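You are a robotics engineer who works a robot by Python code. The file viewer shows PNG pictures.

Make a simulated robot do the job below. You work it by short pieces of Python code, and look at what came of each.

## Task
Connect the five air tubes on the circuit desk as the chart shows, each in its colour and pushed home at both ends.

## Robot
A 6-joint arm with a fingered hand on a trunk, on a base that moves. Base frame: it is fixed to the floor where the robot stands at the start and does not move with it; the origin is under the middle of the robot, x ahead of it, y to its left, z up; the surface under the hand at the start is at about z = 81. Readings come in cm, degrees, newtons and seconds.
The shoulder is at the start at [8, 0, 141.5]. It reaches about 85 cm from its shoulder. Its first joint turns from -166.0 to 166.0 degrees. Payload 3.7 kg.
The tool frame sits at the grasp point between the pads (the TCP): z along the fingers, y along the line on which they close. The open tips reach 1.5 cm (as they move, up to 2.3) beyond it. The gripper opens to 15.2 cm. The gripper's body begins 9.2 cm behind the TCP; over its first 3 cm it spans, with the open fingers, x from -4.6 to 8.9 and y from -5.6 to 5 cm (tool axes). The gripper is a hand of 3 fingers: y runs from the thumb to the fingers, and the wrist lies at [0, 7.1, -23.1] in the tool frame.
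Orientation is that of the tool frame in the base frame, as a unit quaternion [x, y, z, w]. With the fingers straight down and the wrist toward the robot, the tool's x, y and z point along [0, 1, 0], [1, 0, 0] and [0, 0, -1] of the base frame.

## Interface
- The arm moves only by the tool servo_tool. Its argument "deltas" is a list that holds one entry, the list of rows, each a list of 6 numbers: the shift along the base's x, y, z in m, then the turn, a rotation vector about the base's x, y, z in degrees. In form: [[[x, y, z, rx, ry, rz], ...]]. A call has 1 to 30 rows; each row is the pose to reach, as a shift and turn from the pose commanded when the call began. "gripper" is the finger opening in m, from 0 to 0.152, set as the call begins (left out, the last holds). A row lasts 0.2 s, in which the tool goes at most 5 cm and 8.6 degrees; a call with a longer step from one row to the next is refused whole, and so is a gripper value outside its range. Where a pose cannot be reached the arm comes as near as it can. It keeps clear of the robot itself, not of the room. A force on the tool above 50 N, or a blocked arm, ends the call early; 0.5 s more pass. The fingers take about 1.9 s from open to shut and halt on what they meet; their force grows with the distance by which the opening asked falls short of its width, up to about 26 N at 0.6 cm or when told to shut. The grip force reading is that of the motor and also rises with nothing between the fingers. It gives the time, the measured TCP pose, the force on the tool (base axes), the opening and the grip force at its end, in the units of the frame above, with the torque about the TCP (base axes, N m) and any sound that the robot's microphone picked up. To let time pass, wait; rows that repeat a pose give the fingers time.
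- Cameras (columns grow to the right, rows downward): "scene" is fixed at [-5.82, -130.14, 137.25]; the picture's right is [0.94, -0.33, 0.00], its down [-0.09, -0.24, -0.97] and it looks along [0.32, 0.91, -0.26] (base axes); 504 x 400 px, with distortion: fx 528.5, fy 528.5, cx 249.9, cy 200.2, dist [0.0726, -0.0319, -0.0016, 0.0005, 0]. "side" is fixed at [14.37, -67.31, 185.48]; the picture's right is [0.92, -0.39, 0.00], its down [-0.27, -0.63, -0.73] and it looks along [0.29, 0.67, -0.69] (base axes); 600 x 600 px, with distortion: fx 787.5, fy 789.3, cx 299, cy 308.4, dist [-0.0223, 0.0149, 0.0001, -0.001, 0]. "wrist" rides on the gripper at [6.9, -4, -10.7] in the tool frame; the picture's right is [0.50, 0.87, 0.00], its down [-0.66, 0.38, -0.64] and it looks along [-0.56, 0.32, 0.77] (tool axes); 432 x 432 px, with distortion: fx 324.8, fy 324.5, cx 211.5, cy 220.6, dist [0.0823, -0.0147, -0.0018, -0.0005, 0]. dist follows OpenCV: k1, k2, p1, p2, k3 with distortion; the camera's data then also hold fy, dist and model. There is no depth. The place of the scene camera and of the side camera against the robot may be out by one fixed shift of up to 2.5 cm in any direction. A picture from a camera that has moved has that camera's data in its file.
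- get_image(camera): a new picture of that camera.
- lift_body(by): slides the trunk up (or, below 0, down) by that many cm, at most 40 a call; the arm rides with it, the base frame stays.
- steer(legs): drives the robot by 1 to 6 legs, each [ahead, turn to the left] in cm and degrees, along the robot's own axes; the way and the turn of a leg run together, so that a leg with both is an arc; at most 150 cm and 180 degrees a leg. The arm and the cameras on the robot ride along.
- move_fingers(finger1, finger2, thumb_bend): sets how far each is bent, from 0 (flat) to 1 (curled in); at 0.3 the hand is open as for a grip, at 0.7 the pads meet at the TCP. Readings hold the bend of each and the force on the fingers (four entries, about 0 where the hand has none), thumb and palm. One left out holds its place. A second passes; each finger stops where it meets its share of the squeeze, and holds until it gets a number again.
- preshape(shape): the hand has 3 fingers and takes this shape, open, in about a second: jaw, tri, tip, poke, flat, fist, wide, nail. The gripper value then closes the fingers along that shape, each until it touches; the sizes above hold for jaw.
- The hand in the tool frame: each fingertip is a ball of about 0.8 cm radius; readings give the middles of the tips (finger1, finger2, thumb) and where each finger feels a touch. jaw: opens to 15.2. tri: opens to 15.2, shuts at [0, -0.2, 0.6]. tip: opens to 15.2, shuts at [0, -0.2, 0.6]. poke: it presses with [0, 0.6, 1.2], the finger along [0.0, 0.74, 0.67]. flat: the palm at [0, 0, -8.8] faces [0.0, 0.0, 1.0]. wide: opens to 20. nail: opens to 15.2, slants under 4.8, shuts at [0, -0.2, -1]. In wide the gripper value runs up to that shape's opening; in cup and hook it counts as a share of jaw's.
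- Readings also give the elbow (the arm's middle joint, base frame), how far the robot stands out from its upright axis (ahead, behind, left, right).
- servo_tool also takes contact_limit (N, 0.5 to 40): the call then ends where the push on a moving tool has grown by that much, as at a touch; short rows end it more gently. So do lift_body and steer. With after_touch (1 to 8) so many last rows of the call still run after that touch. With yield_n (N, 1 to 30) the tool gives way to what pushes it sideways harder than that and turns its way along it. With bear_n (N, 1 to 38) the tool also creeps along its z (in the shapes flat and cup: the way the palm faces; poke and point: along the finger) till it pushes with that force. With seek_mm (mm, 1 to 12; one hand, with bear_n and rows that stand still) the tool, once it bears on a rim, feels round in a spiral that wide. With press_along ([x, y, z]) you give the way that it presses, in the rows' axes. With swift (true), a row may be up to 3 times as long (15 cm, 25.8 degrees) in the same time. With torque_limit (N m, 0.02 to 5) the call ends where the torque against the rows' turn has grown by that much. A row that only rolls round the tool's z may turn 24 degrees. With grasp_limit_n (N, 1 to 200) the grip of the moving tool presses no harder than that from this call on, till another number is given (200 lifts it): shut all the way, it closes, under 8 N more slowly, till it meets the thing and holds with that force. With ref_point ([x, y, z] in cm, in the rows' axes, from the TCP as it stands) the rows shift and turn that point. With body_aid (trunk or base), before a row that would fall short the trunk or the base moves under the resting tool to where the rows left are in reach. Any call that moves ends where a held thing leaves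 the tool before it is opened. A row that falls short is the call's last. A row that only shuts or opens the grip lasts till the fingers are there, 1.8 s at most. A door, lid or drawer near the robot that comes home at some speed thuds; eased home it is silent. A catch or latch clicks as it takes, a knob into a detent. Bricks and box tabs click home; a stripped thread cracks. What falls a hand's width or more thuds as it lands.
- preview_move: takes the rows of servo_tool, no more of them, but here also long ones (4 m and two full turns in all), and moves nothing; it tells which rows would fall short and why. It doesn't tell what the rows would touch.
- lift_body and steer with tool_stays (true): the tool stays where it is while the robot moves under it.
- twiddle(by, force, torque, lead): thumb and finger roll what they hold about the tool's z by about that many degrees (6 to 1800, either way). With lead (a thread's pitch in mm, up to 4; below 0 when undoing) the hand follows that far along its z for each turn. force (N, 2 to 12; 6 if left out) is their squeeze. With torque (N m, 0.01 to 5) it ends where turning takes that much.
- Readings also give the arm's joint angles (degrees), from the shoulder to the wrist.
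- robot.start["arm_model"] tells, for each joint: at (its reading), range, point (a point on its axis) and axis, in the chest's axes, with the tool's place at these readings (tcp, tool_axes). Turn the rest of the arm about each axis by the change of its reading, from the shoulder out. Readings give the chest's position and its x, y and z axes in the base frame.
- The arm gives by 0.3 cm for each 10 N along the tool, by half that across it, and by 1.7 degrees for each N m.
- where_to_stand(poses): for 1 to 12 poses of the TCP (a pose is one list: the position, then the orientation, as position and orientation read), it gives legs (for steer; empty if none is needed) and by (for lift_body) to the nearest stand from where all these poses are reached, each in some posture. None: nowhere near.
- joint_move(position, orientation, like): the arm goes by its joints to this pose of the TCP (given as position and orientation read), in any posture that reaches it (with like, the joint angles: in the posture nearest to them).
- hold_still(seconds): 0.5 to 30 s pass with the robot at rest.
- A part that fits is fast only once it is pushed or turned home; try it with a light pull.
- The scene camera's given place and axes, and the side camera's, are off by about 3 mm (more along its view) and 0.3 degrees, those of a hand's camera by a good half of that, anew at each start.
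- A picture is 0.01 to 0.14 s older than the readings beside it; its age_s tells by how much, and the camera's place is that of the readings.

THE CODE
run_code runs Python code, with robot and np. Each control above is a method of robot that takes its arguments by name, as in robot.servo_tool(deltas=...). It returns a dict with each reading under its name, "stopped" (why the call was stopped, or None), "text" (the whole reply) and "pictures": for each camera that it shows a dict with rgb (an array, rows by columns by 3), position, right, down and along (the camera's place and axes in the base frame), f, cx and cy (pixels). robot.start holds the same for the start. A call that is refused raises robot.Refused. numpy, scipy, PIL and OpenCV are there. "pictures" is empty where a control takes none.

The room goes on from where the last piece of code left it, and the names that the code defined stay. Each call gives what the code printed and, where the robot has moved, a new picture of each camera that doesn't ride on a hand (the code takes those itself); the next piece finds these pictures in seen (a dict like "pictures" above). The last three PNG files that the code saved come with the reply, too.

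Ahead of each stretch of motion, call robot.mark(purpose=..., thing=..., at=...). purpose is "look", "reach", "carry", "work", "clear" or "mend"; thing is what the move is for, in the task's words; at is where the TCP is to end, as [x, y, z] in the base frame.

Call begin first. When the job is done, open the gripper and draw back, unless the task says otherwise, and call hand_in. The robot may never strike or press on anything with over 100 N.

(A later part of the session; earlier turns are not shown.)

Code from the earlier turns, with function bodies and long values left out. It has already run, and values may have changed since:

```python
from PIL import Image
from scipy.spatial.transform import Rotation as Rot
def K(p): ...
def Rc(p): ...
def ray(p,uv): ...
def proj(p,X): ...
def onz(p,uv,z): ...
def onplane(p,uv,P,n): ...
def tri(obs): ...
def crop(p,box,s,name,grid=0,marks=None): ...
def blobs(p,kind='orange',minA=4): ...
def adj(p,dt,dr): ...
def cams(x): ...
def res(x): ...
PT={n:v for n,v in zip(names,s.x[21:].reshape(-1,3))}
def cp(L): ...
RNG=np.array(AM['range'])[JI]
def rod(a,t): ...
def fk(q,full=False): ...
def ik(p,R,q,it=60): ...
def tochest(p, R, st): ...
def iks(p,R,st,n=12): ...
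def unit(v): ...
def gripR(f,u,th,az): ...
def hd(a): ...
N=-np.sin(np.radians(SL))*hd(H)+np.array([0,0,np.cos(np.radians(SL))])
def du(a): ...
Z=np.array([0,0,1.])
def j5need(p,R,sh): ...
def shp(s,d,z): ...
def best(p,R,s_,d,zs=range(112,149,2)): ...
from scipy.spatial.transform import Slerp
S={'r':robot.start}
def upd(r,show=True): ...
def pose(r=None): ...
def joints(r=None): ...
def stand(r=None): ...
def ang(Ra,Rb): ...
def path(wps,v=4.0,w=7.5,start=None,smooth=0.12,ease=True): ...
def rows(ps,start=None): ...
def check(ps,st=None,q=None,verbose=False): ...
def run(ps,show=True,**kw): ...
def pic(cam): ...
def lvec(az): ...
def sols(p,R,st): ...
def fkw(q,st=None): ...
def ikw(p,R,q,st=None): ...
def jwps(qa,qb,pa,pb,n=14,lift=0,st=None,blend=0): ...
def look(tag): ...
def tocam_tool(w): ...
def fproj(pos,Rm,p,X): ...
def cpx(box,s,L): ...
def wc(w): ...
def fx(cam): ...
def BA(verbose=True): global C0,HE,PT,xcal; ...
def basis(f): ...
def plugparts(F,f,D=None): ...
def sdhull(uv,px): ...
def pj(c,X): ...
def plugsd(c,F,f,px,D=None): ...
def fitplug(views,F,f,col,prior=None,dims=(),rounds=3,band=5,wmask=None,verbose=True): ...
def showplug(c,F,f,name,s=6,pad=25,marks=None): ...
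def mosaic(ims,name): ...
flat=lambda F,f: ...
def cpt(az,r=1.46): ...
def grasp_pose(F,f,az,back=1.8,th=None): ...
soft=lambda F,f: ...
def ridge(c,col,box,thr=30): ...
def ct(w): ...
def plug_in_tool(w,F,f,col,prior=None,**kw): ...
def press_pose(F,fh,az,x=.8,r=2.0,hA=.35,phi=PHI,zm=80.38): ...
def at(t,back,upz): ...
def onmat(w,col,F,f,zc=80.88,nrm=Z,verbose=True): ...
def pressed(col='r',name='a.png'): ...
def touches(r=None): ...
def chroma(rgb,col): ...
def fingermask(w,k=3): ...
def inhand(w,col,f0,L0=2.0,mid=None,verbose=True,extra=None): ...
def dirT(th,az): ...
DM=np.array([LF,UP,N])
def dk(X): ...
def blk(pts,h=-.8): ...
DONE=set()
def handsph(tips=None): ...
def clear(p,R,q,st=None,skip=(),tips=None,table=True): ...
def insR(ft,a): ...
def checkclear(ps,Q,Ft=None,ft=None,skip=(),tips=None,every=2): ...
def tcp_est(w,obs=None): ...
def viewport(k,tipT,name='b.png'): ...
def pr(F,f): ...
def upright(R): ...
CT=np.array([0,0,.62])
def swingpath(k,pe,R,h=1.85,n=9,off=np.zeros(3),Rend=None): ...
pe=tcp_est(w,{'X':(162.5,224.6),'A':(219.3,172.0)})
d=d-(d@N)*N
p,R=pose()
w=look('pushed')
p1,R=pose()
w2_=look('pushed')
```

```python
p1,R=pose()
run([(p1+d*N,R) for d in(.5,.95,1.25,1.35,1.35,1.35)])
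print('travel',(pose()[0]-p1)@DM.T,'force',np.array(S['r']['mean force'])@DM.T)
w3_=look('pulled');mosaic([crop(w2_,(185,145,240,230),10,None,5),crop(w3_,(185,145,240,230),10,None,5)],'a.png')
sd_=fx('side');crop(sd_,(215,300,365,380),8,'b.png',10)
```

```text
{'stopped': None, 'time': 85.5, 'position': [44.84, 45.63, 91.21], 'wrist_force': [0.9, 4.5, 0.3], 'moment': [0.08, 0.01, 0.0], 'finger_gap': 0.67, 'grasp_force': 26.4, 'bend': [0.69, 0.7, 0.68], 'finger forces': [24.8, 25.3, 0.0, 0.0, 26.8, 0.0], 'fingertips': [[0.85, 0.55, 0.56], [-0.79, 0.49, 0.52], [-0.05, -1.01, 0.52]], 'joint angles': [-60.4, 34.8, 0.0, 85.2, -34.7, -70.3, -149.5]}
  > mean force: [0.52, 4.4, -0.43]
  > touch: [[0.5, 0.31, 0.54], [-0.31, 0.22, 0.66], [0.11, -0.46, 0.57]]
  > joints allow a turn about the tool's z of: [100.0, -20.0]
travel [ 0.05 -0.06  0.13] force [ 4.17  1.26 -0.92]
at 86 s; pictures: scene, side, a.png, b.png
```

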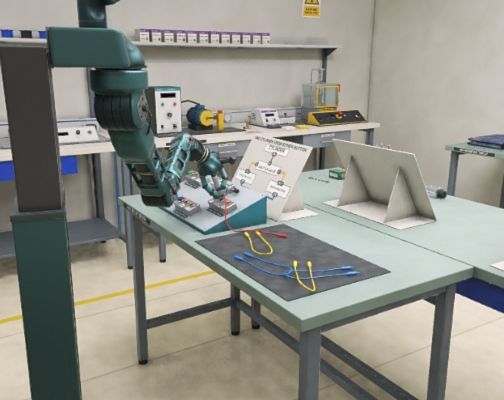

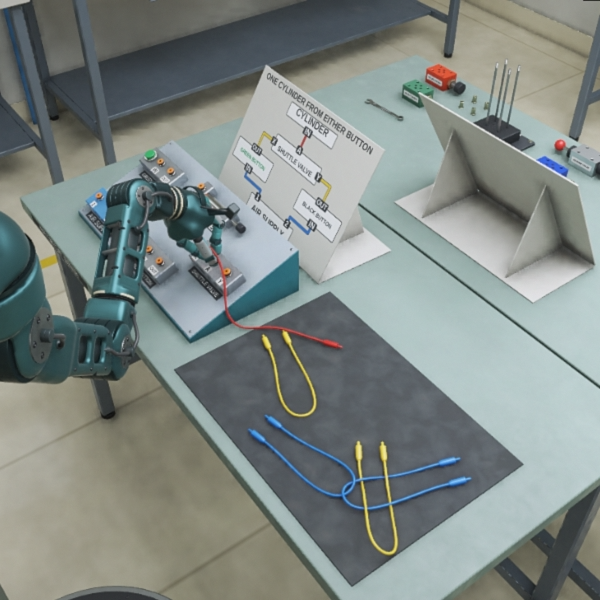

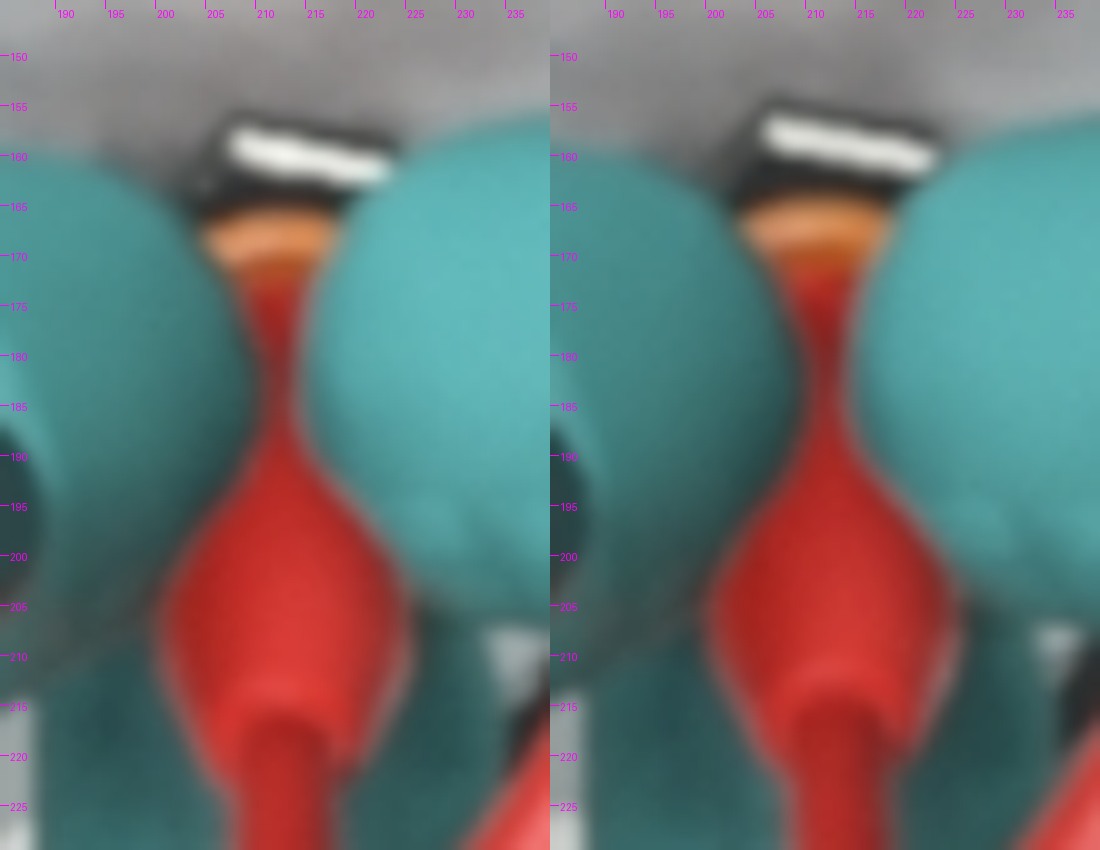

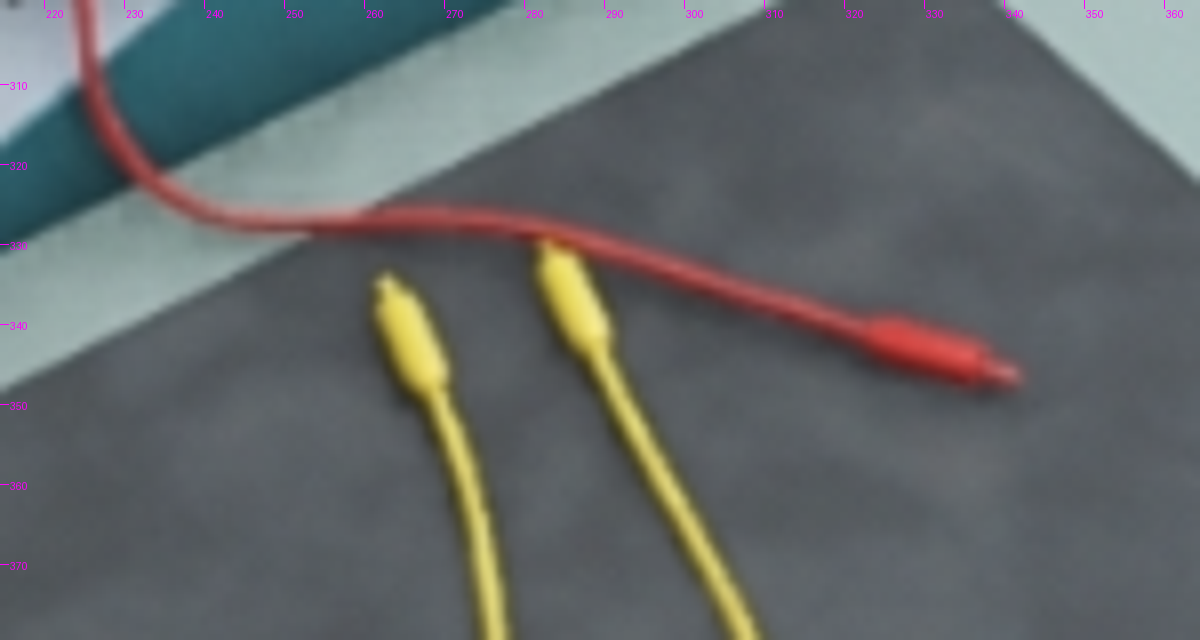

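```python
ft0=dirT(48,152);Ft0=np.array([.48,-.36,.66])+2.1*ft0;tips0=[[1.07,.61,.54],[-1.1,.65,.7],[0,-1.25,.6]]
tips28=[(2.2*lvec(a)+CT).tolist() for a in(30,150,270)]
def okq(q,m=3): return np.all(q>RNG[:,0]+m)&np.all(q<RNG[:,1]-m)
def pick_sol(P,h,st):
    p,R=press_pose(np.array(P)+1.2*hd(h),hd(h),330,x=.9,r=2.2,hA=.12,phi=2);out=[]
    pc,Rc_=tochest(p,R,st)
    for j6 in(-130,0,130):
        q,e=ik(pc,Rc_,[-np.degrees(np.arctan2(pc[1],pc[0]-8)),30,80,0,-70,j6],40)
        if e<.1 and okq(q) and not any(abs(q-o[0]).max()<3 for o in out): out.append((q,[x for x in clear(p,R,q,st,tips=tips28) if not(x[1]=='table' and x[2]<21)][:1]))
    return [(q.round().astype(int).tolist(),c) for q,c in out]
def ins_sol(k,st,As=(120,135,150,165,180,195,210)):
    out=[]
    for a in As:
        R=insR(ft0,a);p=PT[k]+.4*N-R@Ft0;pc,Rc_=tochest(p,R,st);j1=-np.degrees(np.arctan2(pc[1],pc[0]-8))
        for sd in([j1-20,20,80,-80,-50,-150],[j1,20,90,50,-40,80]):
            q,e=ik(pc,Rc_,sd,40)
            if e<.1 and okq(q): out.append((a,q.round().astype(int).tolist(),clear(p,R,q,st,skip=[k],tips=tips0)[0]));break
    return out
DONE.add('A')
picks2=[('Rb',[60.3,22.7,81],-50),('Y1a',PT['Y1a'],86),('Y2a',PT['Y2a'],66),('B1a',PT['B1a'],115),('B1b',PT['B1b'],115),('B2a',PT['B2a'],-7),('B2b',PT['B2b'],-7),('Y2s',[50,9,81],-85),('Bs',[38,24,81],-85),('Bfar',[28.5,48,81],-77)]
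for st in[(0,0,0,126.4),(5.1,14.1,70,126.4),(5.1,14.1,70,134)]:
    print('=====',st)
    for k,P,h in picks2: print(k,pick_sol(P,h,st))
    for k in['Cyl','X','Gout','S1','Gin','Y','Bout','Bin','S2']: print(k,ins_sol(k,st,(135,150,165,180,210)))
```

```text
===== (0, 0, 0, 126.4)
Rb []
Y1a [([-42, 33, 76, -37, -95, -112], [(3.3, 'box5', 11)])]
Y2a [([-6, 24, 93, -32, -93, -128], [(32.3, 'box5', 28)])]
B1a [([-19, 1, 126, -14, -90, -160], [(21.1, 'box5', 11)])]
B1b [([-20, 7, 119, -14, -89, -159], [(20.1, 'box5', 11)])]
B2a []
B2b []
Y2s []
Bs []
Bfar [([-60, 48, 47, 39, -104, 84], [(1.0, 'box2', 4)])]
Cyl [(210, [-60, 48, 41, -115, 17, -127], (0.7, 'box4', 7))]
X [(150, [-77, 40, 46, -96, -58, -128], (0.8, 'box3', 7)), (165, [-74, 27, 68, -87, -41, -147], (0.8, 'box3', 7)), (210, [-55, 14, 95, 39, -33, 81], (0.8, 'box3', 7))]
Gout []
S1 []
Gin []
Y [(135, [-73, 33, 60, -92, -68, -133], (0.9, 'box3', 7)), (150, [-72, 22, 78, -87, -53, -145], (0.9, 'A', 16)), (165, [-68, 13, 90, -74, -36, -161], (0.9, 'box3', 7)), (180, [-61, 7, 100, -40, -22, 163], (0.9, 'box3', 7)), (210, [-43, 5, 107, 50, -44, 72], (0.9, 'box3', 7))]
Bout [(165, [-85, 31, 57, -95, -52, -135], (0.9, 'box2', 7)), (180, [-82, 20, 75, -82, -35, -154], (0.9, 'box2', 7)), (210, [-68, 10, 94, 18, -23, 100], (0.9, 'box2', 7))]
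Bin [(165, [-87, 45, 29, -104, -56, -120], (0.8, 'box2', 7)), (180, [-84, 29, 60, -90, -36, -144], (0.8, 'box2', 7)), (210, [-72, 17, 84, 11, -19, 108], (0.8, 'box2', 7))]
S2 []
===== (5.1, 14.1, 70, 126.4)
Rb []
Y1a [([54, 16, 106, -28, -93, -138], [(3.3, 'box5', 11)])]
Y2a [([93, 29, 84, -18, -78, -150], [(22.7, 'box5', 29)])]
B1a [([97, 3, 123, 15, -90, 164], [(21.1, 'box5', 11)])]
B1b [([91, 7, 118, 11, -88, 168], [(20.1, 'box5', 11)])]
B2a []
B2b []
Y2s []
Bs []
Bfar []
Cyl [(135, [-1, 42, 50, -93, -66, -131], (0.7, 'box4', 7)), (150, [1, 30, 71, -85, -50, -147], (0.7, 'box4', 7)), (165, [5, 21, 85, -69, -34, -167], (0.7, 'box4', 7)), (180, [11, 15, 95, -30, -23, 153], (0.7, 'box4', 7)), (210, [27, 14, 101, 48, -46, 76], (0.7, 'box4', 7))]
X [(135, [0, 9, 98, -85, -65, -148], (0.8, 'box3', 7)), (150, [3, 0, 107, -79, -49, -156], (0.8, 'box3', 7)), (180, [21, -12, 120, -6, -18, 131], (0.8, 'box3', 7)), (210, [48, -9, 122, 65, -60, 60], (0.8, 'box3', 7))]
Gout [(150, [-6, 51, 28, -101, -59, -121], (0.8, 'box1', 7)), (165, [-4, 35, 60, -87, -41, -146], (0.8, 'box1', 7)), (210, [14, 20, 90, 36, -34, 85], (0.8, 'box1', 7))]
S1 [(165, [-22, 49, 20, -104, -62, -115], (0.9, 'box0', 7)), (180, [-20, 30, 59, -91, -42, -143], (0.9, 'box0', 7)), (210, [-9, 16, 86, -11, -20, 129], (0.9, 'box0', 7))]
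Gin [(165, [-6, 45, 40, -98, -43, -132], (0.9, 'box1', 7)), (180, [-3, 34, 64, -74, -26, -162], (0.9, 'box1', 7)), (210, [10, 26, 82, 32, -29, 88], (0.9, 'box1', 7))]
Y [(135, [10, -2, 112, -80, -56, -152], (0.9, 'box3', 7)), (150, [16, -11, 119, -71, -38, -161], (0.9, 'A', 16)), (165, [27, -17, 124, -33, -17, 161], (0.9, 'box3', 7)), (180, [44, -19, 126, 53, -27, 75], (0.9, 'box3', 7)), (210, [69, -9, 122, 76, -79, 54], (0.9, 'box3', 7))]
Bout [(135, [-14, 10, 91, -91, -79, -141], (0.9, 'box2', 7)), (150, [-14, 1, 101, -88, -65, -147], (0.9, 'box2', 7)), (165, [-11, -8, 110, -82, -48, -155], (0.9, 'box2', 7)), (210, [29, -20, 125, 59, -41, 62], (0.9, 'box2', 7))]
Bin [(135, [-16, 18, 80, -92, -81, -137], (0.8, 'box2', 7)), (150, [-16, 8, 92, -89, -67, -145], (0.8, 'box2', 7)), (165, [-14, -1, 103, -83, -51, -154], (0.8, 'box2', 7)), (210, [18, -16, 121, 45, -33, 74], (0.8, 'box2', 7))]
S2 [(150, [-22, 41, 38, -97, -74, -123], (0.9, 'box0', 7)), (165, [-21, 26, 64, -92, -57, -140], (0.9, 'box0', 7)), (180, [-18, 16, 81, -81, -41, -156], (0.9, 'box0', 7)), (210, [-4, 5, 100, 3, -24, 115], (0.9, 'box0', 7))]
===== (5.1, 14.1, 70, 134)
Rb []
Y1a [([54, 12, 93, -28, -79, -131], [(3.3, 'box5', 11)])]
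Y2a [([93, 27, 70, -20, -64, -144], [(27.3, 'box5', 29)])]
B1a [([97, -1, 111, 15, -73, 159], [(21.1, 'box5', 11)])]
B1b [([91, 3, 106, 12, -72, 164], [(20.1, 'box5', 11)])]
B2a []
B2b []
Y2s []
Bs []
Bfar []
Cyl [(150, [1, 32, 51, -100, -51, -123], (0.7, 'box4', 7)), (165, [5, 21, 69, -94, -32, -137], (0.7, 'box4', 7)), (180, [11, 14, 80, -70, -12, -166], (0.7, 'box4', 7)), (210, [27, 12, 88, -117, 37, -124], (0.7, 'box4', 7))]
X [(135, [0, 9, 81, -93, -65, -129], (0.8, 'box3', 7)), (150, [3, 0, 91, -93, -48, -134], (0.8, 'box3', 7)), (165, [9, -8, 99, -92, -27, -139], (0.8, 'box3', 7)), (210, [48, -11, 107, 76, -55, 42], (0.8, 'box3', 7))]
Gout [(165, [-4, 40, 32, -112, -44, -113], (0.8, 'box1', 7)), (180, [0, 27, 58, -101, -23, -133], (0.8, 'box1', 7)), (210, [14, 19, 75, -123, 23, -119], (0.8, 'box1', 7))]
S1 [(180, [-20, 44, 14, -120, -51, -101], (0.9, 'box0', 7))]
Gin [(180, [-3, 37, 40, -115, -28, -117], (0.9, 'box1', 7)), (210, [10, 25, 66, -121, 18, -121], (0.9, 'box1', 7))]
Y [(135, [10, -3, 96, -91, -55, -132], (0.9, 'box3', 7)), (150, [16, -11, 103, -93, -35, -134], (0.9, 'A', 16)), (165, [27, -17, 107, -102, -10, -129], (0.9, 'box3', 7)), (180, [44, -19, 109, -91, 21, -144], (0.9, 'box3', 7)), (210, [69, -10, 107, 80, -76, 37], (0.9, 'box3', 7))]
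Bout [(135, [-14, 11, 73, -94, -80, -123], (0.9, 'box2', 7)), (150, [-14, 2, 84, -96, -65, -129], (0.9, 'box2', 7)), (165, [-11, -7, 93, -97, -48, -132], (0.9, 'box2', 7)), (180, [-3, -15, 100, -99, -26, -135], (0.9, 'box2', 7)), (210, [29, -20, 108, -102, 35, -143], (0.9, 'box2', 7))]
Bin [(135, [-16, 20, 59, -95, -82, -119], (0.8, 'box2', 7)), (150, [-16, 9, 74, -96, -68, -127], (0.8, 'box2', 7)), (165, [-14, 0, 85, -97, -51, -132], (0.8, 'box2', 7)), (180, [-8, -8, 94, -96, -31, -138], (0.8, 'box2', 7)), (210, [18, -16, 105, -108, 24, -135], (0.8, 'box2', 7))]
S2 [(165, [-21, 33, 34, -106, -61, -113], (0.9, 'box0', 7)), (180, [-18, 19, 60, -102, -41, -129], (0.9, 'box0', 7)), (210, [-4, 5, 84, 10, -7, 109], (0.9, 'box0', 7))]
at 86 s; pictures: none, as the robot has not moved
```

```python
def tipsfor(az,rA,rP):
    return [((rA if (a-az)%360==180 else rP)*lvec(a)+CT).tolist() for a in(30,150,270)]
def nominal(az,th=50,L=2.1): f=dirT(th,az+180);return .6*lvec(az)+np.array([0,0,.66])+L*f,f
def pick_sol(P,h,st,az):
    p,R=press_pose(np.array(P)+1.2*hd(h),hd(h),az,x=.9,r=2.2,hA=.12,phi=2);out=[]
    pc,Rc_=tochest(p,R,st)
    for j6 in(-130,0,130):
        q,e=ik(pc,Rc_,[-np.degrees(np.arctan2(pc[1],pc[0]-8)),30,80,0,-70,j6],40)
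        if e<.1 and okq(q) and not any(abs(q-o[0]).max()<3 for o in out): out.append((q,clear(p,R,q,st,tips=tips28,table=False)[0]))
    return [(q.round().astype(int).tolist(),c[:2]) for q,c in out]
def ins_sol(k,st,az,As):
    out=[];F0,f0=nominal(az)
    for a in As:
        R=insR(f0,a);p=PT[k]+.4*N-R@F0
        for q in iks(p,R,st):
            if okq(q): out.append((a,q.round().astype(int).tolist(),clear(p,R,q,st,skip=[k],tips=tipsfor(az,1.3,1.25))[0][:2]))
    return out
for st in[(0,0,0,126.4),(5.1,14.1,70,126.4)]:
    print('=====',st)
    for k,P,h in picks2:
        if h<0: print(k,'F2',pick_sol(P,h,st,210),'B',pick_sol(P,h,st,90))
    for k in(['Cyl'] if st[2]==0 else ['Cyl','Gout','S1','Gin','Bout','Bin','S2']):
        for az in(210,90): print(k,az,ins_sol(k,st,az,(180,210,240,270)))
```

```text
===== (0, 0, 0, 126.4)
Rb F2 [([-19, 43, 58, 29, -75, 127], (11.6, 'box5'))] B [([-31, 52, 38, -42, -85, -97], (11.6, 'box5'))]
B2a F2 [] B []
B2b F2 [] B []
Y2s F2 [([-9, 15, 106, 15, -85, 157], (24.0, 'box5'))] B []
Bs F2 [] B []
Bfar F2 [([-71, 32, 79, -19, -77, -154], (1.0, 'box2'))] B []
Cyl 210 [(240, [-61, 48, 38, -108, -25, -37], (0.7, 'box4')), (240, [-61, 48, 38, 72, 25, 143], (0.7, 'box4')), (270, [-50, 58, 25, -71, 16, -83], (0.7, 'box4')), (270, [-50, 58, 25, 109, -16, 97], (0.7, 'box4'))]
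Cyl 90 []
===== (5.1, 14.1, 70, 126.4)
Rb F2 [([76, 37, 68, 37, -92, 110], (11.6, 'box5'))] B [([61, 34, 74, -35, -84, -125], (11.6, 'box5'))]
B2a F2 [] B []
B2b F2 [] B []
Y2s F2 [([93, 20, 99, 32, -94, 130], (22.0, 'box5'))] B [([76, 23, 93, -42, -102, -116], (18.4, 'box5'))]
Bs F2 [([72, -4, 131, 21, -93, 150], (8.3, 'box5'))] B []
Bfar F2 [] B []
Cyl 210 [(180, [0, 32, 64, -92, -90, -42], (0.7, 'box4')), (210, [9, 16, 92, -84, -53, -63], (0.7, 'box4')), (240, [26, 12, 101, -21, -20, -126], (0.7, 'box4')), (240, [26, 12, 101, 159, 20, 54], (0.7, 'box4')), (270, [39, 23, 91, -124, 43, -22], (0.7, 'box4')), (270, [39, 23, 91, 56, -43, 158], (0.7, 'box4'))]
Cyl 90 [(180, [8, 31, 89, -22, -98, 41], (0.7, 'box4')), (210, [17, 26, 100, -14, -100, 4], (0.7, 'box4')), (240, [26, 29, 99, -5, -102, -33], (0.7, 'box4')), (270, [32, 38, 87, 1, -103, -67], (0.7, 'box4'))]
Gout 210 [(210, [-1, 28, 71, -92, -62, -52], (0.8, 'box1')), (240, [12, 20, 88, -57, -24, -92], (0.8, 'box1')), (240, [12, 20, 88, 123, 24, 88], (0.8, 'box1')), (270, [26, 27, 84, -135, 31, -15], (0.8, 'box1')), (270, [26, 27, 84, 45, -31, 165], (0.8, 'box1'))]
Gout 90 [(180, [0, 43, 65, -25, -91, 53], (0.8, 'box1')), (210, [6, 34, 83, -19, -94, 15], (0.8, 'box1')), (240, [15, 35, 86, -10, -96, -22], (0.8, 'box1')), (270, [21, 43, 75, -3, -96, -57], (0.8, 'box1'))]
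S1 210 [(210, [-21, 33, 50, -96, -84, -38], (0.8, 'box0')), (240, [-11, 16, 83, -86, -43, -64], (0.8, 'box0')), (240, [-11, 16, 83, 94, 43, 116], (0.8, 'box0')), (270, [5, 16, 90, 2, -19, -155], (0.7, 'S2'))]
S1 90 [(180, [-18, 45, 49, -29, -86, 75], (0.8, 'box0')), (210, [-14, 32, 76, -25, -92, 35], (0.8, 'box0')), (240, [-6, 28, 88, -18, -95, -4], (0.8, 'box0')), (270, [3, 32, 85, -10, -97, -41], (0.7, 'S2'))]
Gin 210 [(210, [-4, 36, 57, -95, -66, -46], (0.9, 'box1')), (240, [8, 25, 80, -68, -26, -81], (0.8, 'Gout')), (240, [8, 25, 80, 112, 26, 99], (0.8, 'Gout')), (270, [22, 31, 77, -138, 26, -12], (0.2, 'Gout')), (270, [22, 31, 77, 42, -26, 168], (0.2, 'Gout'))]
Gin 90 [(180, [-3, 52, 47, -26, -83, 59], (0.9, 'box1')), (210, [3, 41, 71, -20, -90, 19], (0.9, 'box1')), (240, [11, 40, 76, -11, -92, -18], (0.8, 'Gout')), (270, [17, 48, 65, -5, -92, -53], (0.2, 'Gout'))]
Bout 210 [(180, [-15, 3, 96, -95, -105, -46], (0.9, 'box2')), (210, [-6, -15, 114, -92, -67, -53], (0.9, 'box2')), (240, [26, -21, 123, -43, -10, -103], (0.9, 'box2')), (240, [26, -21, 123, 137, 10, 77], (0.9, 'box2')), (270, [50, -9, 120, -113, 50, -32], (0.9, 'box2')), (270, [50, -9, 120, 67, -50, 148], (0.9, 'box2'))]
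Bout 90 [(180, [-3, 0, 122, -27, -105, 49], (0.9, 'box2')), (210, [9, -7, 131, -17, -100, 10], (0.9, 'box2')), (240, [27, -5, 133, -5, -103, -33], (0.9, 'box2')), (270, [37, 6, 127, 3, -111, -70], (0.9, 'box2'))]
Bin 210 [(180, [-17, 10, 87, -95, -107, -44], (0.8, 'box2')), (210, [-10, -8, 108, -93, -72, -54], (0.8, 'box2')), (240, [15, -16, 119, -65, -20, -83], (0.8, 'Bout')), (240, [15, -16, 119, 115, 20, 97], (0.8, 'Bout')), (270, [39, -7, 118, -121, 42, -26], (0.1, 'Bout')), (270, [39, -7, 118, 59, -42, 154], (0.1, 'Bout'))]
Bin 90 [(180, [-7, 6, 114, -28, -105, 53], (0.8, 'box2')), (210, [3, -1, 125, -20, -102, 15], (0.8, 'box2')), (240, [18, 0, 129, -9, -103, -26], (0.8, 'Bout')), (270, [29, 9, 123, 0, -110, -64], (0.1, 'Bout'))]
S2 210 [(210, [-19, 18, 75, -95, -81, -48], (0.9, 'box0')), (240, [-6, 5, 98, -80, -40, -71], (0.9, 'box0')), (240, [-6, 5, 98, 100, 40, 109], (0.9, 'box0')), (270, [12, 7, 103, -159, 23, 8], (0.9, 'box0'))]
S2 90 [(180, [-16, 31, 77, -29, -97, 67], (0.9, 'box0')), (210, [-11, 21, 95, -24, -98, 29], (0.9, 'box0')), (240, [-1, 18, 104, -16, -100, -10], (0.9, 'box0')), (270, [9, 23, 100, -8, -103, -47], (0.9, 'box0'))]
at 86 s; pictures: none, as the robot has not moved
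```

```python
def pick_all(P,h,st,az):
    p,R=press_pose(np.array(P)+1.2*hd(h),hd(h),az,x=.9,r=2.2,hA=.12,phi=2)
    return [q.round().astype(int).tolist() for q in iks(p,R,st)]
def up_sol(k,st,az,a,q,rolls=(-60,-40,-20,0,20,40,60)):
    F0,f0=nominal(az);R=insR(f0,a);out=[]
    for ro in rolls:
        Ru=Rot.from_rotvec(np.radians(ro)*N).as_matrix()@upright(R);Rh=Slerp([0,1],Rot.from_matrix([R,Ru]));qq=np.array(q,float);ok=True
        for t in np.linspace(0,1,6)[1:]:
            Rr=Rh(t).as_matrix();qq,e=ikw(PT[k]+(2.2-t)*N-Rr@CT,Rr,qq,st)
            if e>.1 or not okq(qq,2): ok=False;break
        if ok: out.append(ro)
    return out
for st in[(5.1,14.1,70,126.4),(5.1,14.1,70,132),(7.5,10.5,60,130)]:
    print('=====',st)
    for k,P,h in picks2: print(k,{az:pick_all(P,h,st,az) for az in(330,90,210)})
    for k in['Cyl','Gout','Gin','S1','Bout','S2']:
        print(k,[(a,q,up_sol(k,st,90,a,q)) for a,q,c in ins_sol(k,st,90,(240,270))])
```

```text
===== (5.1, 14.1, 70, 126.4)
Rb {330: [], 90: [[61, 34, 74, -35, -84, -125]], 210: [[76, 37, 68, 37, -92, 110]]}
Y1a {330: [[54, 16, 106, -28, -93, -138]], 90: [[71, 22, 95, 45, -108, 111]], 210: []}
Y2a {330: [[93, 29, 84, -18, -78, -150]], 90: [[104, 43, 57, 43, -104, 89]], 210: []}
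B1a {330: [[97, 3, 123, 15, -90, 164]], 90: [], 210: []}
B1b {330: [[91, 7, 118, 11, -88, 168]], 90: [], 210: []}
B2a {330: [], 90: [], 210: []}
B2b {330: [], 90: [], 210: []}
Y2s {330: [], 90: [[76, 23, 93, -42, -102, -116]], 210: [[93, 20, 99, 32, -94, 130]]}
Bs {330: [], 90: [], 210: [[72, -4, 131, 21, -93, 150]]}
Bfar {330: [], 90: [], 210: [[14, 1, 126, -9, -89, -171]]}
Cyl [(240, [26, 29, 99, -5, -102, -33], [60]), (270, [32, 38, 87, 1, -103, -67], [20, 40, 60])]
Gout [(240, [15, 35, 86, -10, -96, -22], []), (270, [21, 43, 75, -3, -96, -57], [60])]
Gin [(240, [11, 40, 76, -11, -92, -18], []), (270, [17, 48, 65, -5, -92, -53], [])]
S1 [(240, [-6, 28, 88, -18, -95, -4], []), (270, [3, 32, 85, -10, -97, -41], [])]
Bout [(240, [27, -5, 133, -5, -103, -33], []), (270, [37, 6, 127, 3, -111, -70], [])]
S2 [(240, [-1, 18, 104, -16, -100, -10], []), (270, [9, 23, 100, -8, -103, -47], [40, 60])]
===== (5.1, 14.1, 70, 132)
Rb {330: [], 90: [[61, 33, 64, -36, -75, -119]], 210: [[76, 37, 57, 37, -83, 103]]}
Y1a {330: [[54, 13, 97, -28, -82, -133]], 90: [[71, 20, 86, 43, -100, 103]], 210: []}
Y2a {330: [[93, 27, 74, -19, -68, -146]], 90: [[104, 44, 43, 41, -95, 80]], 210: []}
B1a {330: [[97, 0, 114, 15, -78, 161]], 90: [], 210: []}
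B1b {330: [[91, 4, 109, 12, -76, 165]], 90: [], 210: []}
B2a {330: [], 90: [], 210: []}
B2b {330: [], 90: [], 210: []}
Y2s {330: [], 90: [[76, 21, 84, -41, -94, -108]], 210: [[93, 17, 91, 32, -85, 125]]}
Bs {330: [], 90: [], 210: [[72, -8, 122, 21, -81, 146]]}
Bfar {330: [], 90: [], 210: [[14, -3, 117, -10, -76, -169]]}
Cyl [(240, [26, 25, 93, -5, -91, -32], [40, 60]), (270, [32, 34, 81, 1, -93, -67], [20, 40, 60])]
Gout [(240, [15, 32, 79, -10, -86, -21], []), (270, [21, 40, 69, -3, -87, -56], [])]
Gin [(240, [11, 37, 69, -11, -82, -16], []), (270, [17, 46, 58, -5, -82, -52], [])]
S1 [(240, [-6, 26, 79, -18, -84, 0], []), (270, [3, 30, 77, -10, -87, -39], [])]
Bout [(240, [27, -9, 124, -5, -89, -32], []), (270, [37, 1, 119, 3, -98, -71], [40, 60])]
S2 [(240, [-1, 15, 95, -16, -89, -6], [-60, 60]), (270, [9, 20, 93, -8, -92, -45], [20, 40, 60])]
===== (7.5, 10.5, 60, 130)
Rb {330: [], 90: [[45, 28, 78, -37, -85, -119]], 210: [[61, 29, 76, 36, -89, 113]]}
Y1a {330: [[36, 11, 105, -31, -91, -129]], 90: [[55, 14, 99, 42, -101, 112]], 210: []}
Y2a {330: [[79, 19, 92, -20, -78, -146]], 90: [[93, 31, 72, 43, -105, 92]], 210: []}
B1a {330: [[81, -8, 126, 12, -81, 166]], 90: [], 210: []}
B1b {330: [[76, -3, 121, 8, -80, 171]], 90: [], 210: []}
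B2a {330: [], 90: [[87, 46, 44, 18, -51, 153], [87, 46, 44, -162, 51, -27]], 210: []}
B2b {330: [], 90: [[91, 52, 31, 23, -45, 145], [91, 52, 31, -157, 46, -35]], 210: []}
Y2s {330: [], 90: [[61, 15, 98, -43, -103, -110]], 210: [[80, 10, 106, 30, -89, 132]]}
Bs {330: [], 90: [], 210: [[50, -12, 131, 15, -82, 157]]}
Bfar {330: [], 90: [], 210: [[-6, 1, 117, -16, -82, -160]]}
Cyl [(240, [9, 27, 94, -8, -95, -26], [60]), (270, [15, 35, 84, -2, -97, -61], [20, 40, 60])]
Gout [(240, [-2, 36, 76, -12, -89, -15], []), (270, [5, 43, 67, -5, -89, -51], [])]
Gin [(240, [-5, 42, 64, -14, -84, -11], []), (270, [2, 50, 54, -7, -82, -47], [])]
S1 [(240, [-21, 32, 71, -19, -86, 5], []), (270, [-13, 35, 71, -12, -87, -33], [])]
Bout [(240, [3, -6, 126, -10, -95, -21], []), (270, [15, 2, 123, -2, -103, -61], [60])]
S2 [(240, [-18, 21, 91, -18, -92, -1], [-60]), (270, [-8, 25, 90, -10, -95, -39], [60])]
at 86 s; pictures: none, as the robot has not moved
```

```python
p1,R=pose()
run([(p1+d*N,R) for d in(.25,.4,.4,.4)],show=False)
print('travel',(pose()[0]-p1)@DM.T,'force',np.array(S['r']['mean force'])@DM.T,S['r']['text'].split('\n')[-1])
w4_=look('pulled');mosaic([crop(w3_,(185,145,240,230),8,None,5),crop(w4_,(185,145,240,230),8,None,5)],'a.png')
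def side_plug(uvF,uvR,col,z=80.88):
    sd_=fx('side');a=onz(sd_,uvF,z);b=onz(sd_,uvR,z)
    return fitplug([sd_],a,unit(a-b),col,lambda F,f:np.array([f[2]/.002,(F[2]-z)/.01]))
Fs,fs=side_plug((337,345),(323,340.5),'r')
pp_,Rt=press_pose(Fs,unit([fs[0],fs[1],0]),210,x=.9,r=2.2,hA=.12,phi=2)
p,R=pose();up1=p+8*N;q1,e=ikw(up1,R,joints());print(q1,e)
pre=pp_+12*Z;qb,e=ikw(pre,Rt,[-19,43,70,29,-90,127]);print(qb,e)
W=[(up1,R)]+jwps(q1,qb,up1,pre,n=16,lift=3,blend=.5);W[-1]=(pre,Rt)
ps=path(W,v=3.5,w=8);w_,Q=check(ps);checkclear(ps[3:],Q[3:],tips=tips28);print(np.array([p for p,R in ps])[::3])
```

```text
travel [-0.01  0.01  0.04] force [ 3.57  3.21 -1.27] chest axes: [[1.0, 0.0, -0.0012], [0.0, 1.0, -0.0017], [0.0012, 0.0017, 1.0]]
F [61.24 22.7  80.88] f [ 69.48 -71.92  -0.01] head -46.0 rms 0.49 {}
[ -62.96   38.71   96.46  -34.68  -84.3  -156.8 ] 0.00011775885727267824
[-19.09  49.64  70.74  30.17 -93.7  133.73] 0.007654295953709149
rows 46 worst 0.01 maxstep 8.0 min [ -62.   32.   71.  -35. -100. -153.] max [-19.  50. 105.  30. -71. 134.] end [-19.  50.  71.  30. -94. 134.]
clear [((4.8, 'A', 0), 0), ((5.1, 'A', 0), 2), ((5.2, 'A', 0), 4), ((5.5, 'A', 0), 6)]
[[ 44.44  45.53  92.37]
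 [ 42.56  45.22  98.33]
 [ 43.19  45.68  99.25]
 [ 44.48  46.03 100.19]
 [ 46.31  45.98 101.43]
 [ 48.62  45.37 102.68]
 [ 51.28  44.1  103.67]
 [ 54.08  42.18 104.17]
 [ 56.73  39.7  104.04]
 [ 59.    36.83 103.25]
 [ 60.66  33.81 101.87]
 [ 61.63  30.88 100.09]
 [ 61.9   28.26  98.15]
 [ 61.58  26.12  96.32]
 [ 60.9   24.51  94.85]
 [ 60.32  23.65  94.05]]
at 86 s; pictures: scene, side, a.png
```

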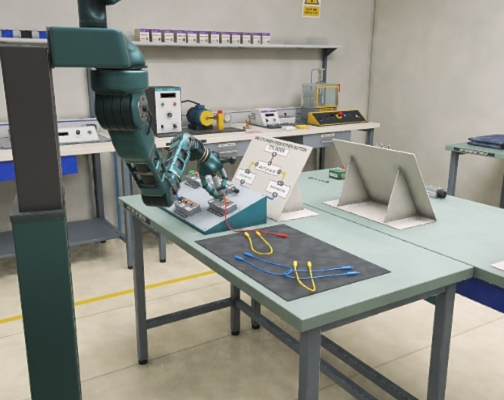

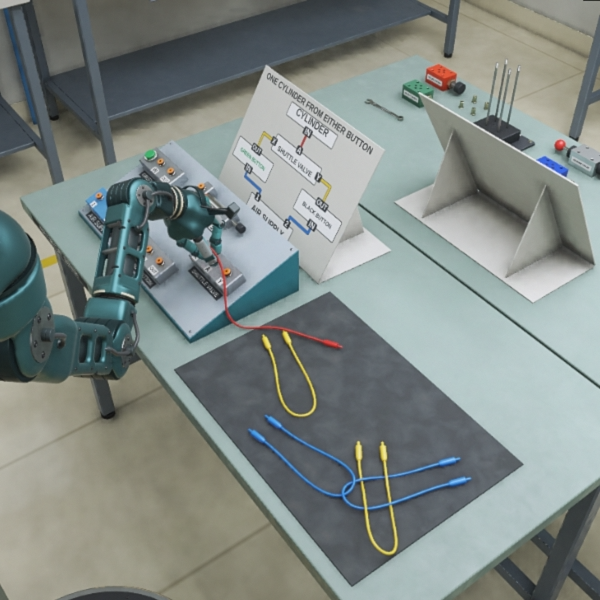

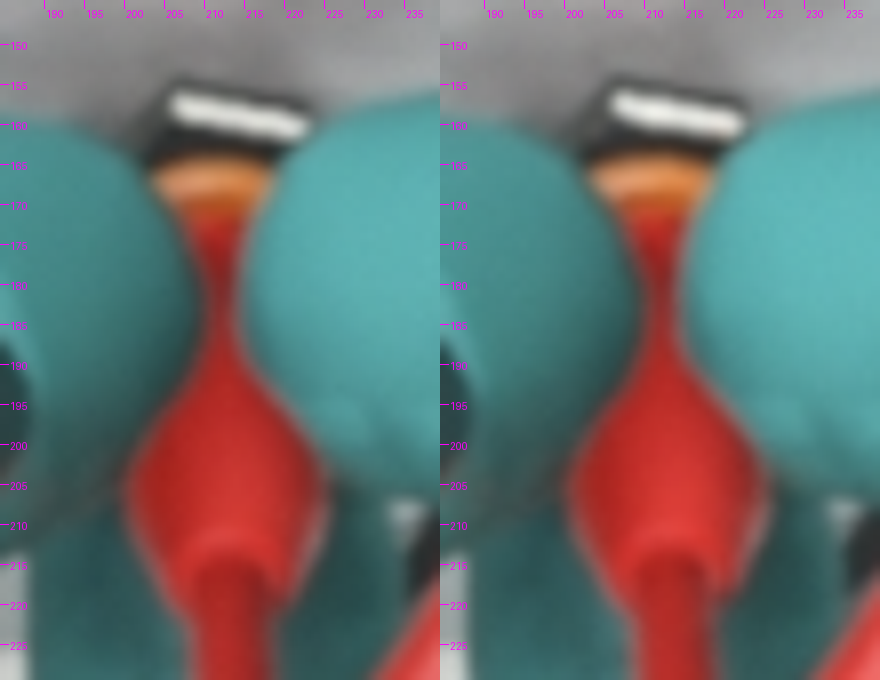

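```python
import inspect
Image.fromarray(pic('side')['rgb']).resize((1200,1200),Image.BICUBIC).save('a.png')
Image.fromarray(pic('scene')['rgb']).resize((1260,1000),Image.BICUBIC).save('b.png')
Image.fromarray(pic('wrist')['rgb']).resize((864,864),Image.BICUBIC).save('c.png')
print(len(ps));check(ps)
for p,R in ps[::3]: print(p, R[:,2])
```

```text
46
rows 46 worst 0.01 maxstep 8.0 min [ -62.   32.   71.  -35. -100. -153.] max [-19.  50. 105.  30. -71. 134.] end [-19.  50.  71.  30. -94. 134.]
[44.44 45.53 92.37] [ 0.33  0.08 -0.94]
[42.56 45.22 98.33] [ 0.28  0.15 -0.95]
[43.19 45.68 99.25] [ 0.16  0.37 -0.92]
[ 44.48  46.03 100.19] [ 0.11  0.58 -0.81]
[ 46.31  45.98 101.43] [ 0.13  0.75 -0.65]
[ 48.62  45.37 102.68] [ 0.23  0.85 -0.48]
[ 51.28  44.1  103.67] [ 0.38  0.86 -0.33]
[ 54.08  42.18 104.17] [ 0.56  0.79 -0.23]
[ 56.73  39.7  104.04] [ 0.73  0.65 -0.21]
[ 59.    36.83 103.25] [ 0.84  0.47 -0.26]
[ 60.66  33.81 101.87] [ 0.89  0.27 -0.38]
[ 61.63  30.88 100.09] [ 0.84  0.08 -0.54]
[61.9  28.26 98.15] [ 0.69 -0.05 -0.72]
[61.58 26.12 96.32] [ 0.48 -0.11 -0.87]
[60.9  24.51 94.85] [ 0.21 -0.09 -0.97]
[60.32 23.65 94.05] [ 0.02 -0.03 -1.  ]
at 86 s; pictures: a.png, b.png, c.png
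```

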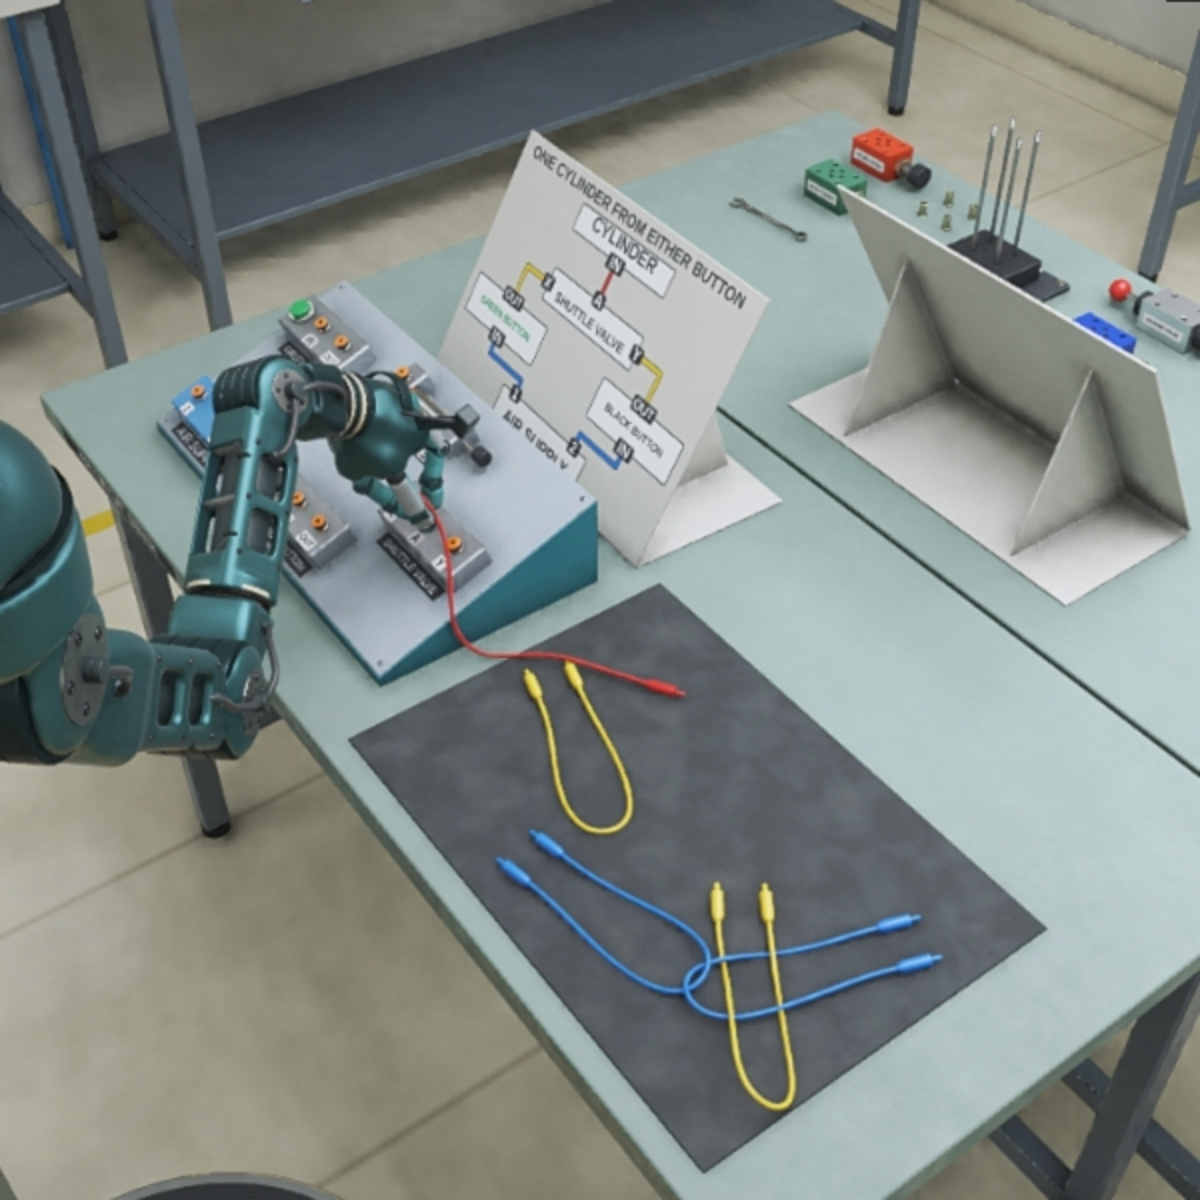

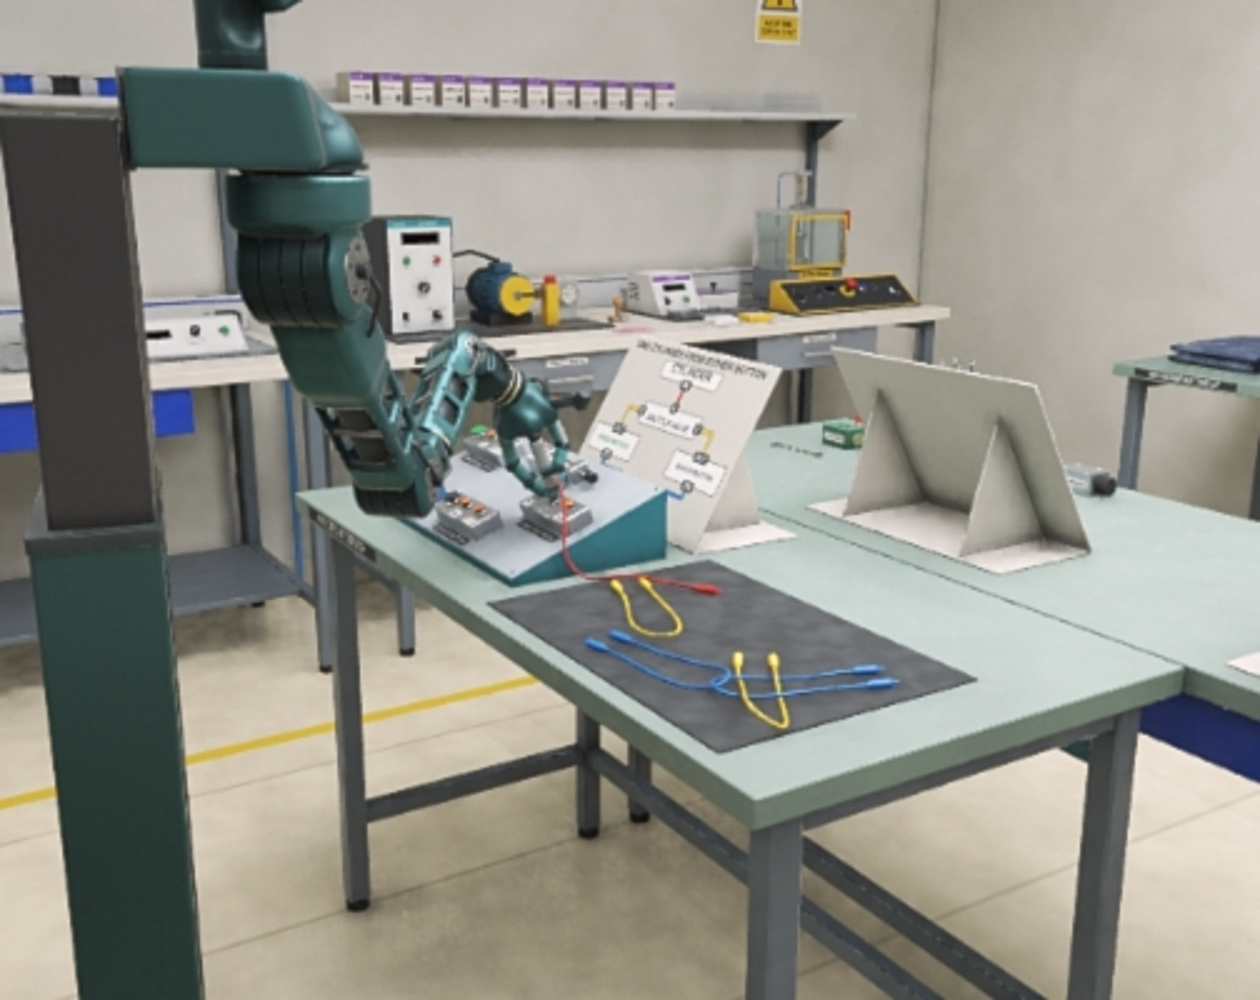

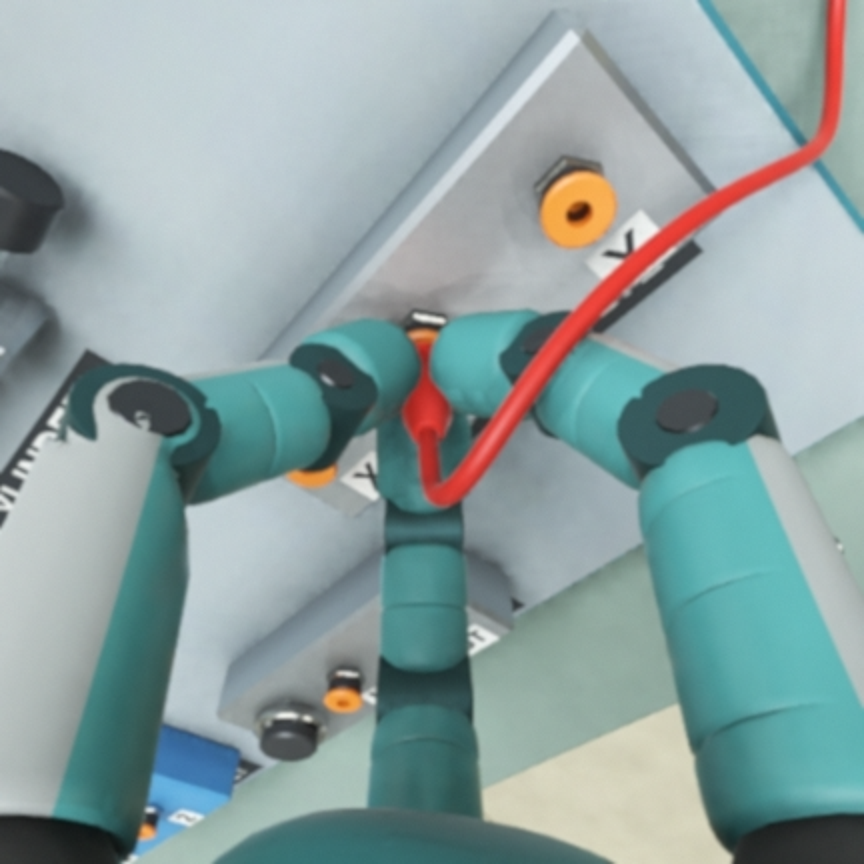

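```python
robot.mark(purpose='work',thing='red tube in shuttle valve port A (light pull)',at=(pose()[0]+.45*N).tolist())
p0=pose()[0]
d=(N*.0045).tolist()
r=upd(robot.servo_tool(deltas=[[[d[0]*.5,d[1]*.5,d[2]*.5,0,0,0]]+[d+[0,0,0]]*3]))
print('along N',np.array(r['wrist_force'])@N,'moved',(pose()[0]-p0)@DM.T)
```

```text
{'stopped': None, 'time': 87.3, 'position': [44.81, 45.5, 91.31], 'wrist_force': [5.4, 6.1, -4.7], 'moment': [0.1, -0.04, 0.01], 'finger_gap': 0.62, 'grasp_force': 25.9, 'bend': [0.69, 0.7, 0.68], 'finger forces': [22.7, 22.9, 0.0, 0.0, 25.4, 0.0], 'fingertips': [[0.88, 0.48, 0.61], [-0.79, 0.5, 0.5], [-0.05, -1.01, 0.52]], 'joint angles': [-60.5, 34.8, 0.0, 86.0, -34.6, -71.3, -150.0]}
  > mean force: [4.97, 5.67, -4.77]
  > touch: [[0.49, 0.28, 0.53], [-0.35, 0.27, 0.52], [0.11, -0.44, 0.55]]
  > joints allow a turn about the tool's z of: [90.0, -10.0]
along N -6.68544846970073 moved [-0.11 -0.03  0.08]
at 87 s; pictures: scene, side
```

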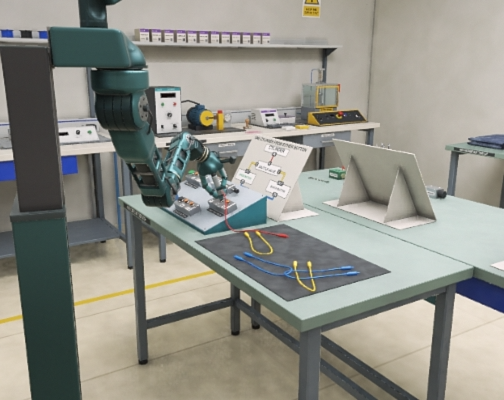

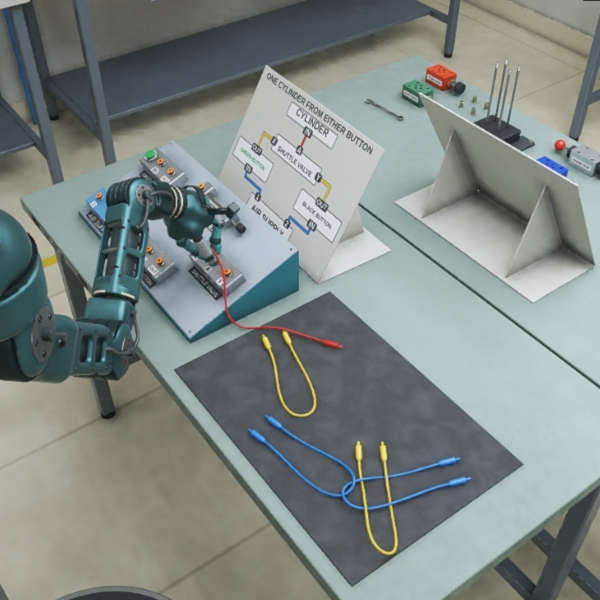

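```python
p0,R0=pose()
robot.mark(purpose='clear',thing='red tube in shuttle valve port A',at=(p0+8*N).tolist())
hs=[-.4,-.5,-.3,.5,2.2,4.8,7.2]
r=upd(robot.servo_tool(deltas=[[[*(h*N/100).tolist(),0,0,0] for h in hs]],gripper=0.028,grasp_limit_n=20))
print(dk(pose()[0]))
w=look('left A');Image.fromarray(w['rgb']).resize((864,864),Image.BICUBIC).save('c.png')
```

```text
{'stopped': None, 'time': 89.1, 'position': [41.79, 44.95, 98.99], 'wrist_force': [-0.7, 0.5, 0.3], 'moment': [0.02, -0.02, 0.01], 'finger_gap': 2.75, 'grasp_force': 0.1, 'bend': [0.63, 0.62, 0.63], 'finger forces': [0.0, 0.0, 0.0, 0.1, 0.0, 0.0], 'fingertips': [[1.91, 1.13, 0.63], [-2.02, 1.09, 0.62], [0.02, -2.15, 0.6]], 'joint angles': [-63.3, 38.7, 0.0, 96.9, -35.0, -84.5, -156.8]}
  > joints allow a turn about the tool's z of: [70.0, -10.0]
[[ 4.58 -0.23 10.12]]
at 89 s; pictures: scene, side, c.png
```

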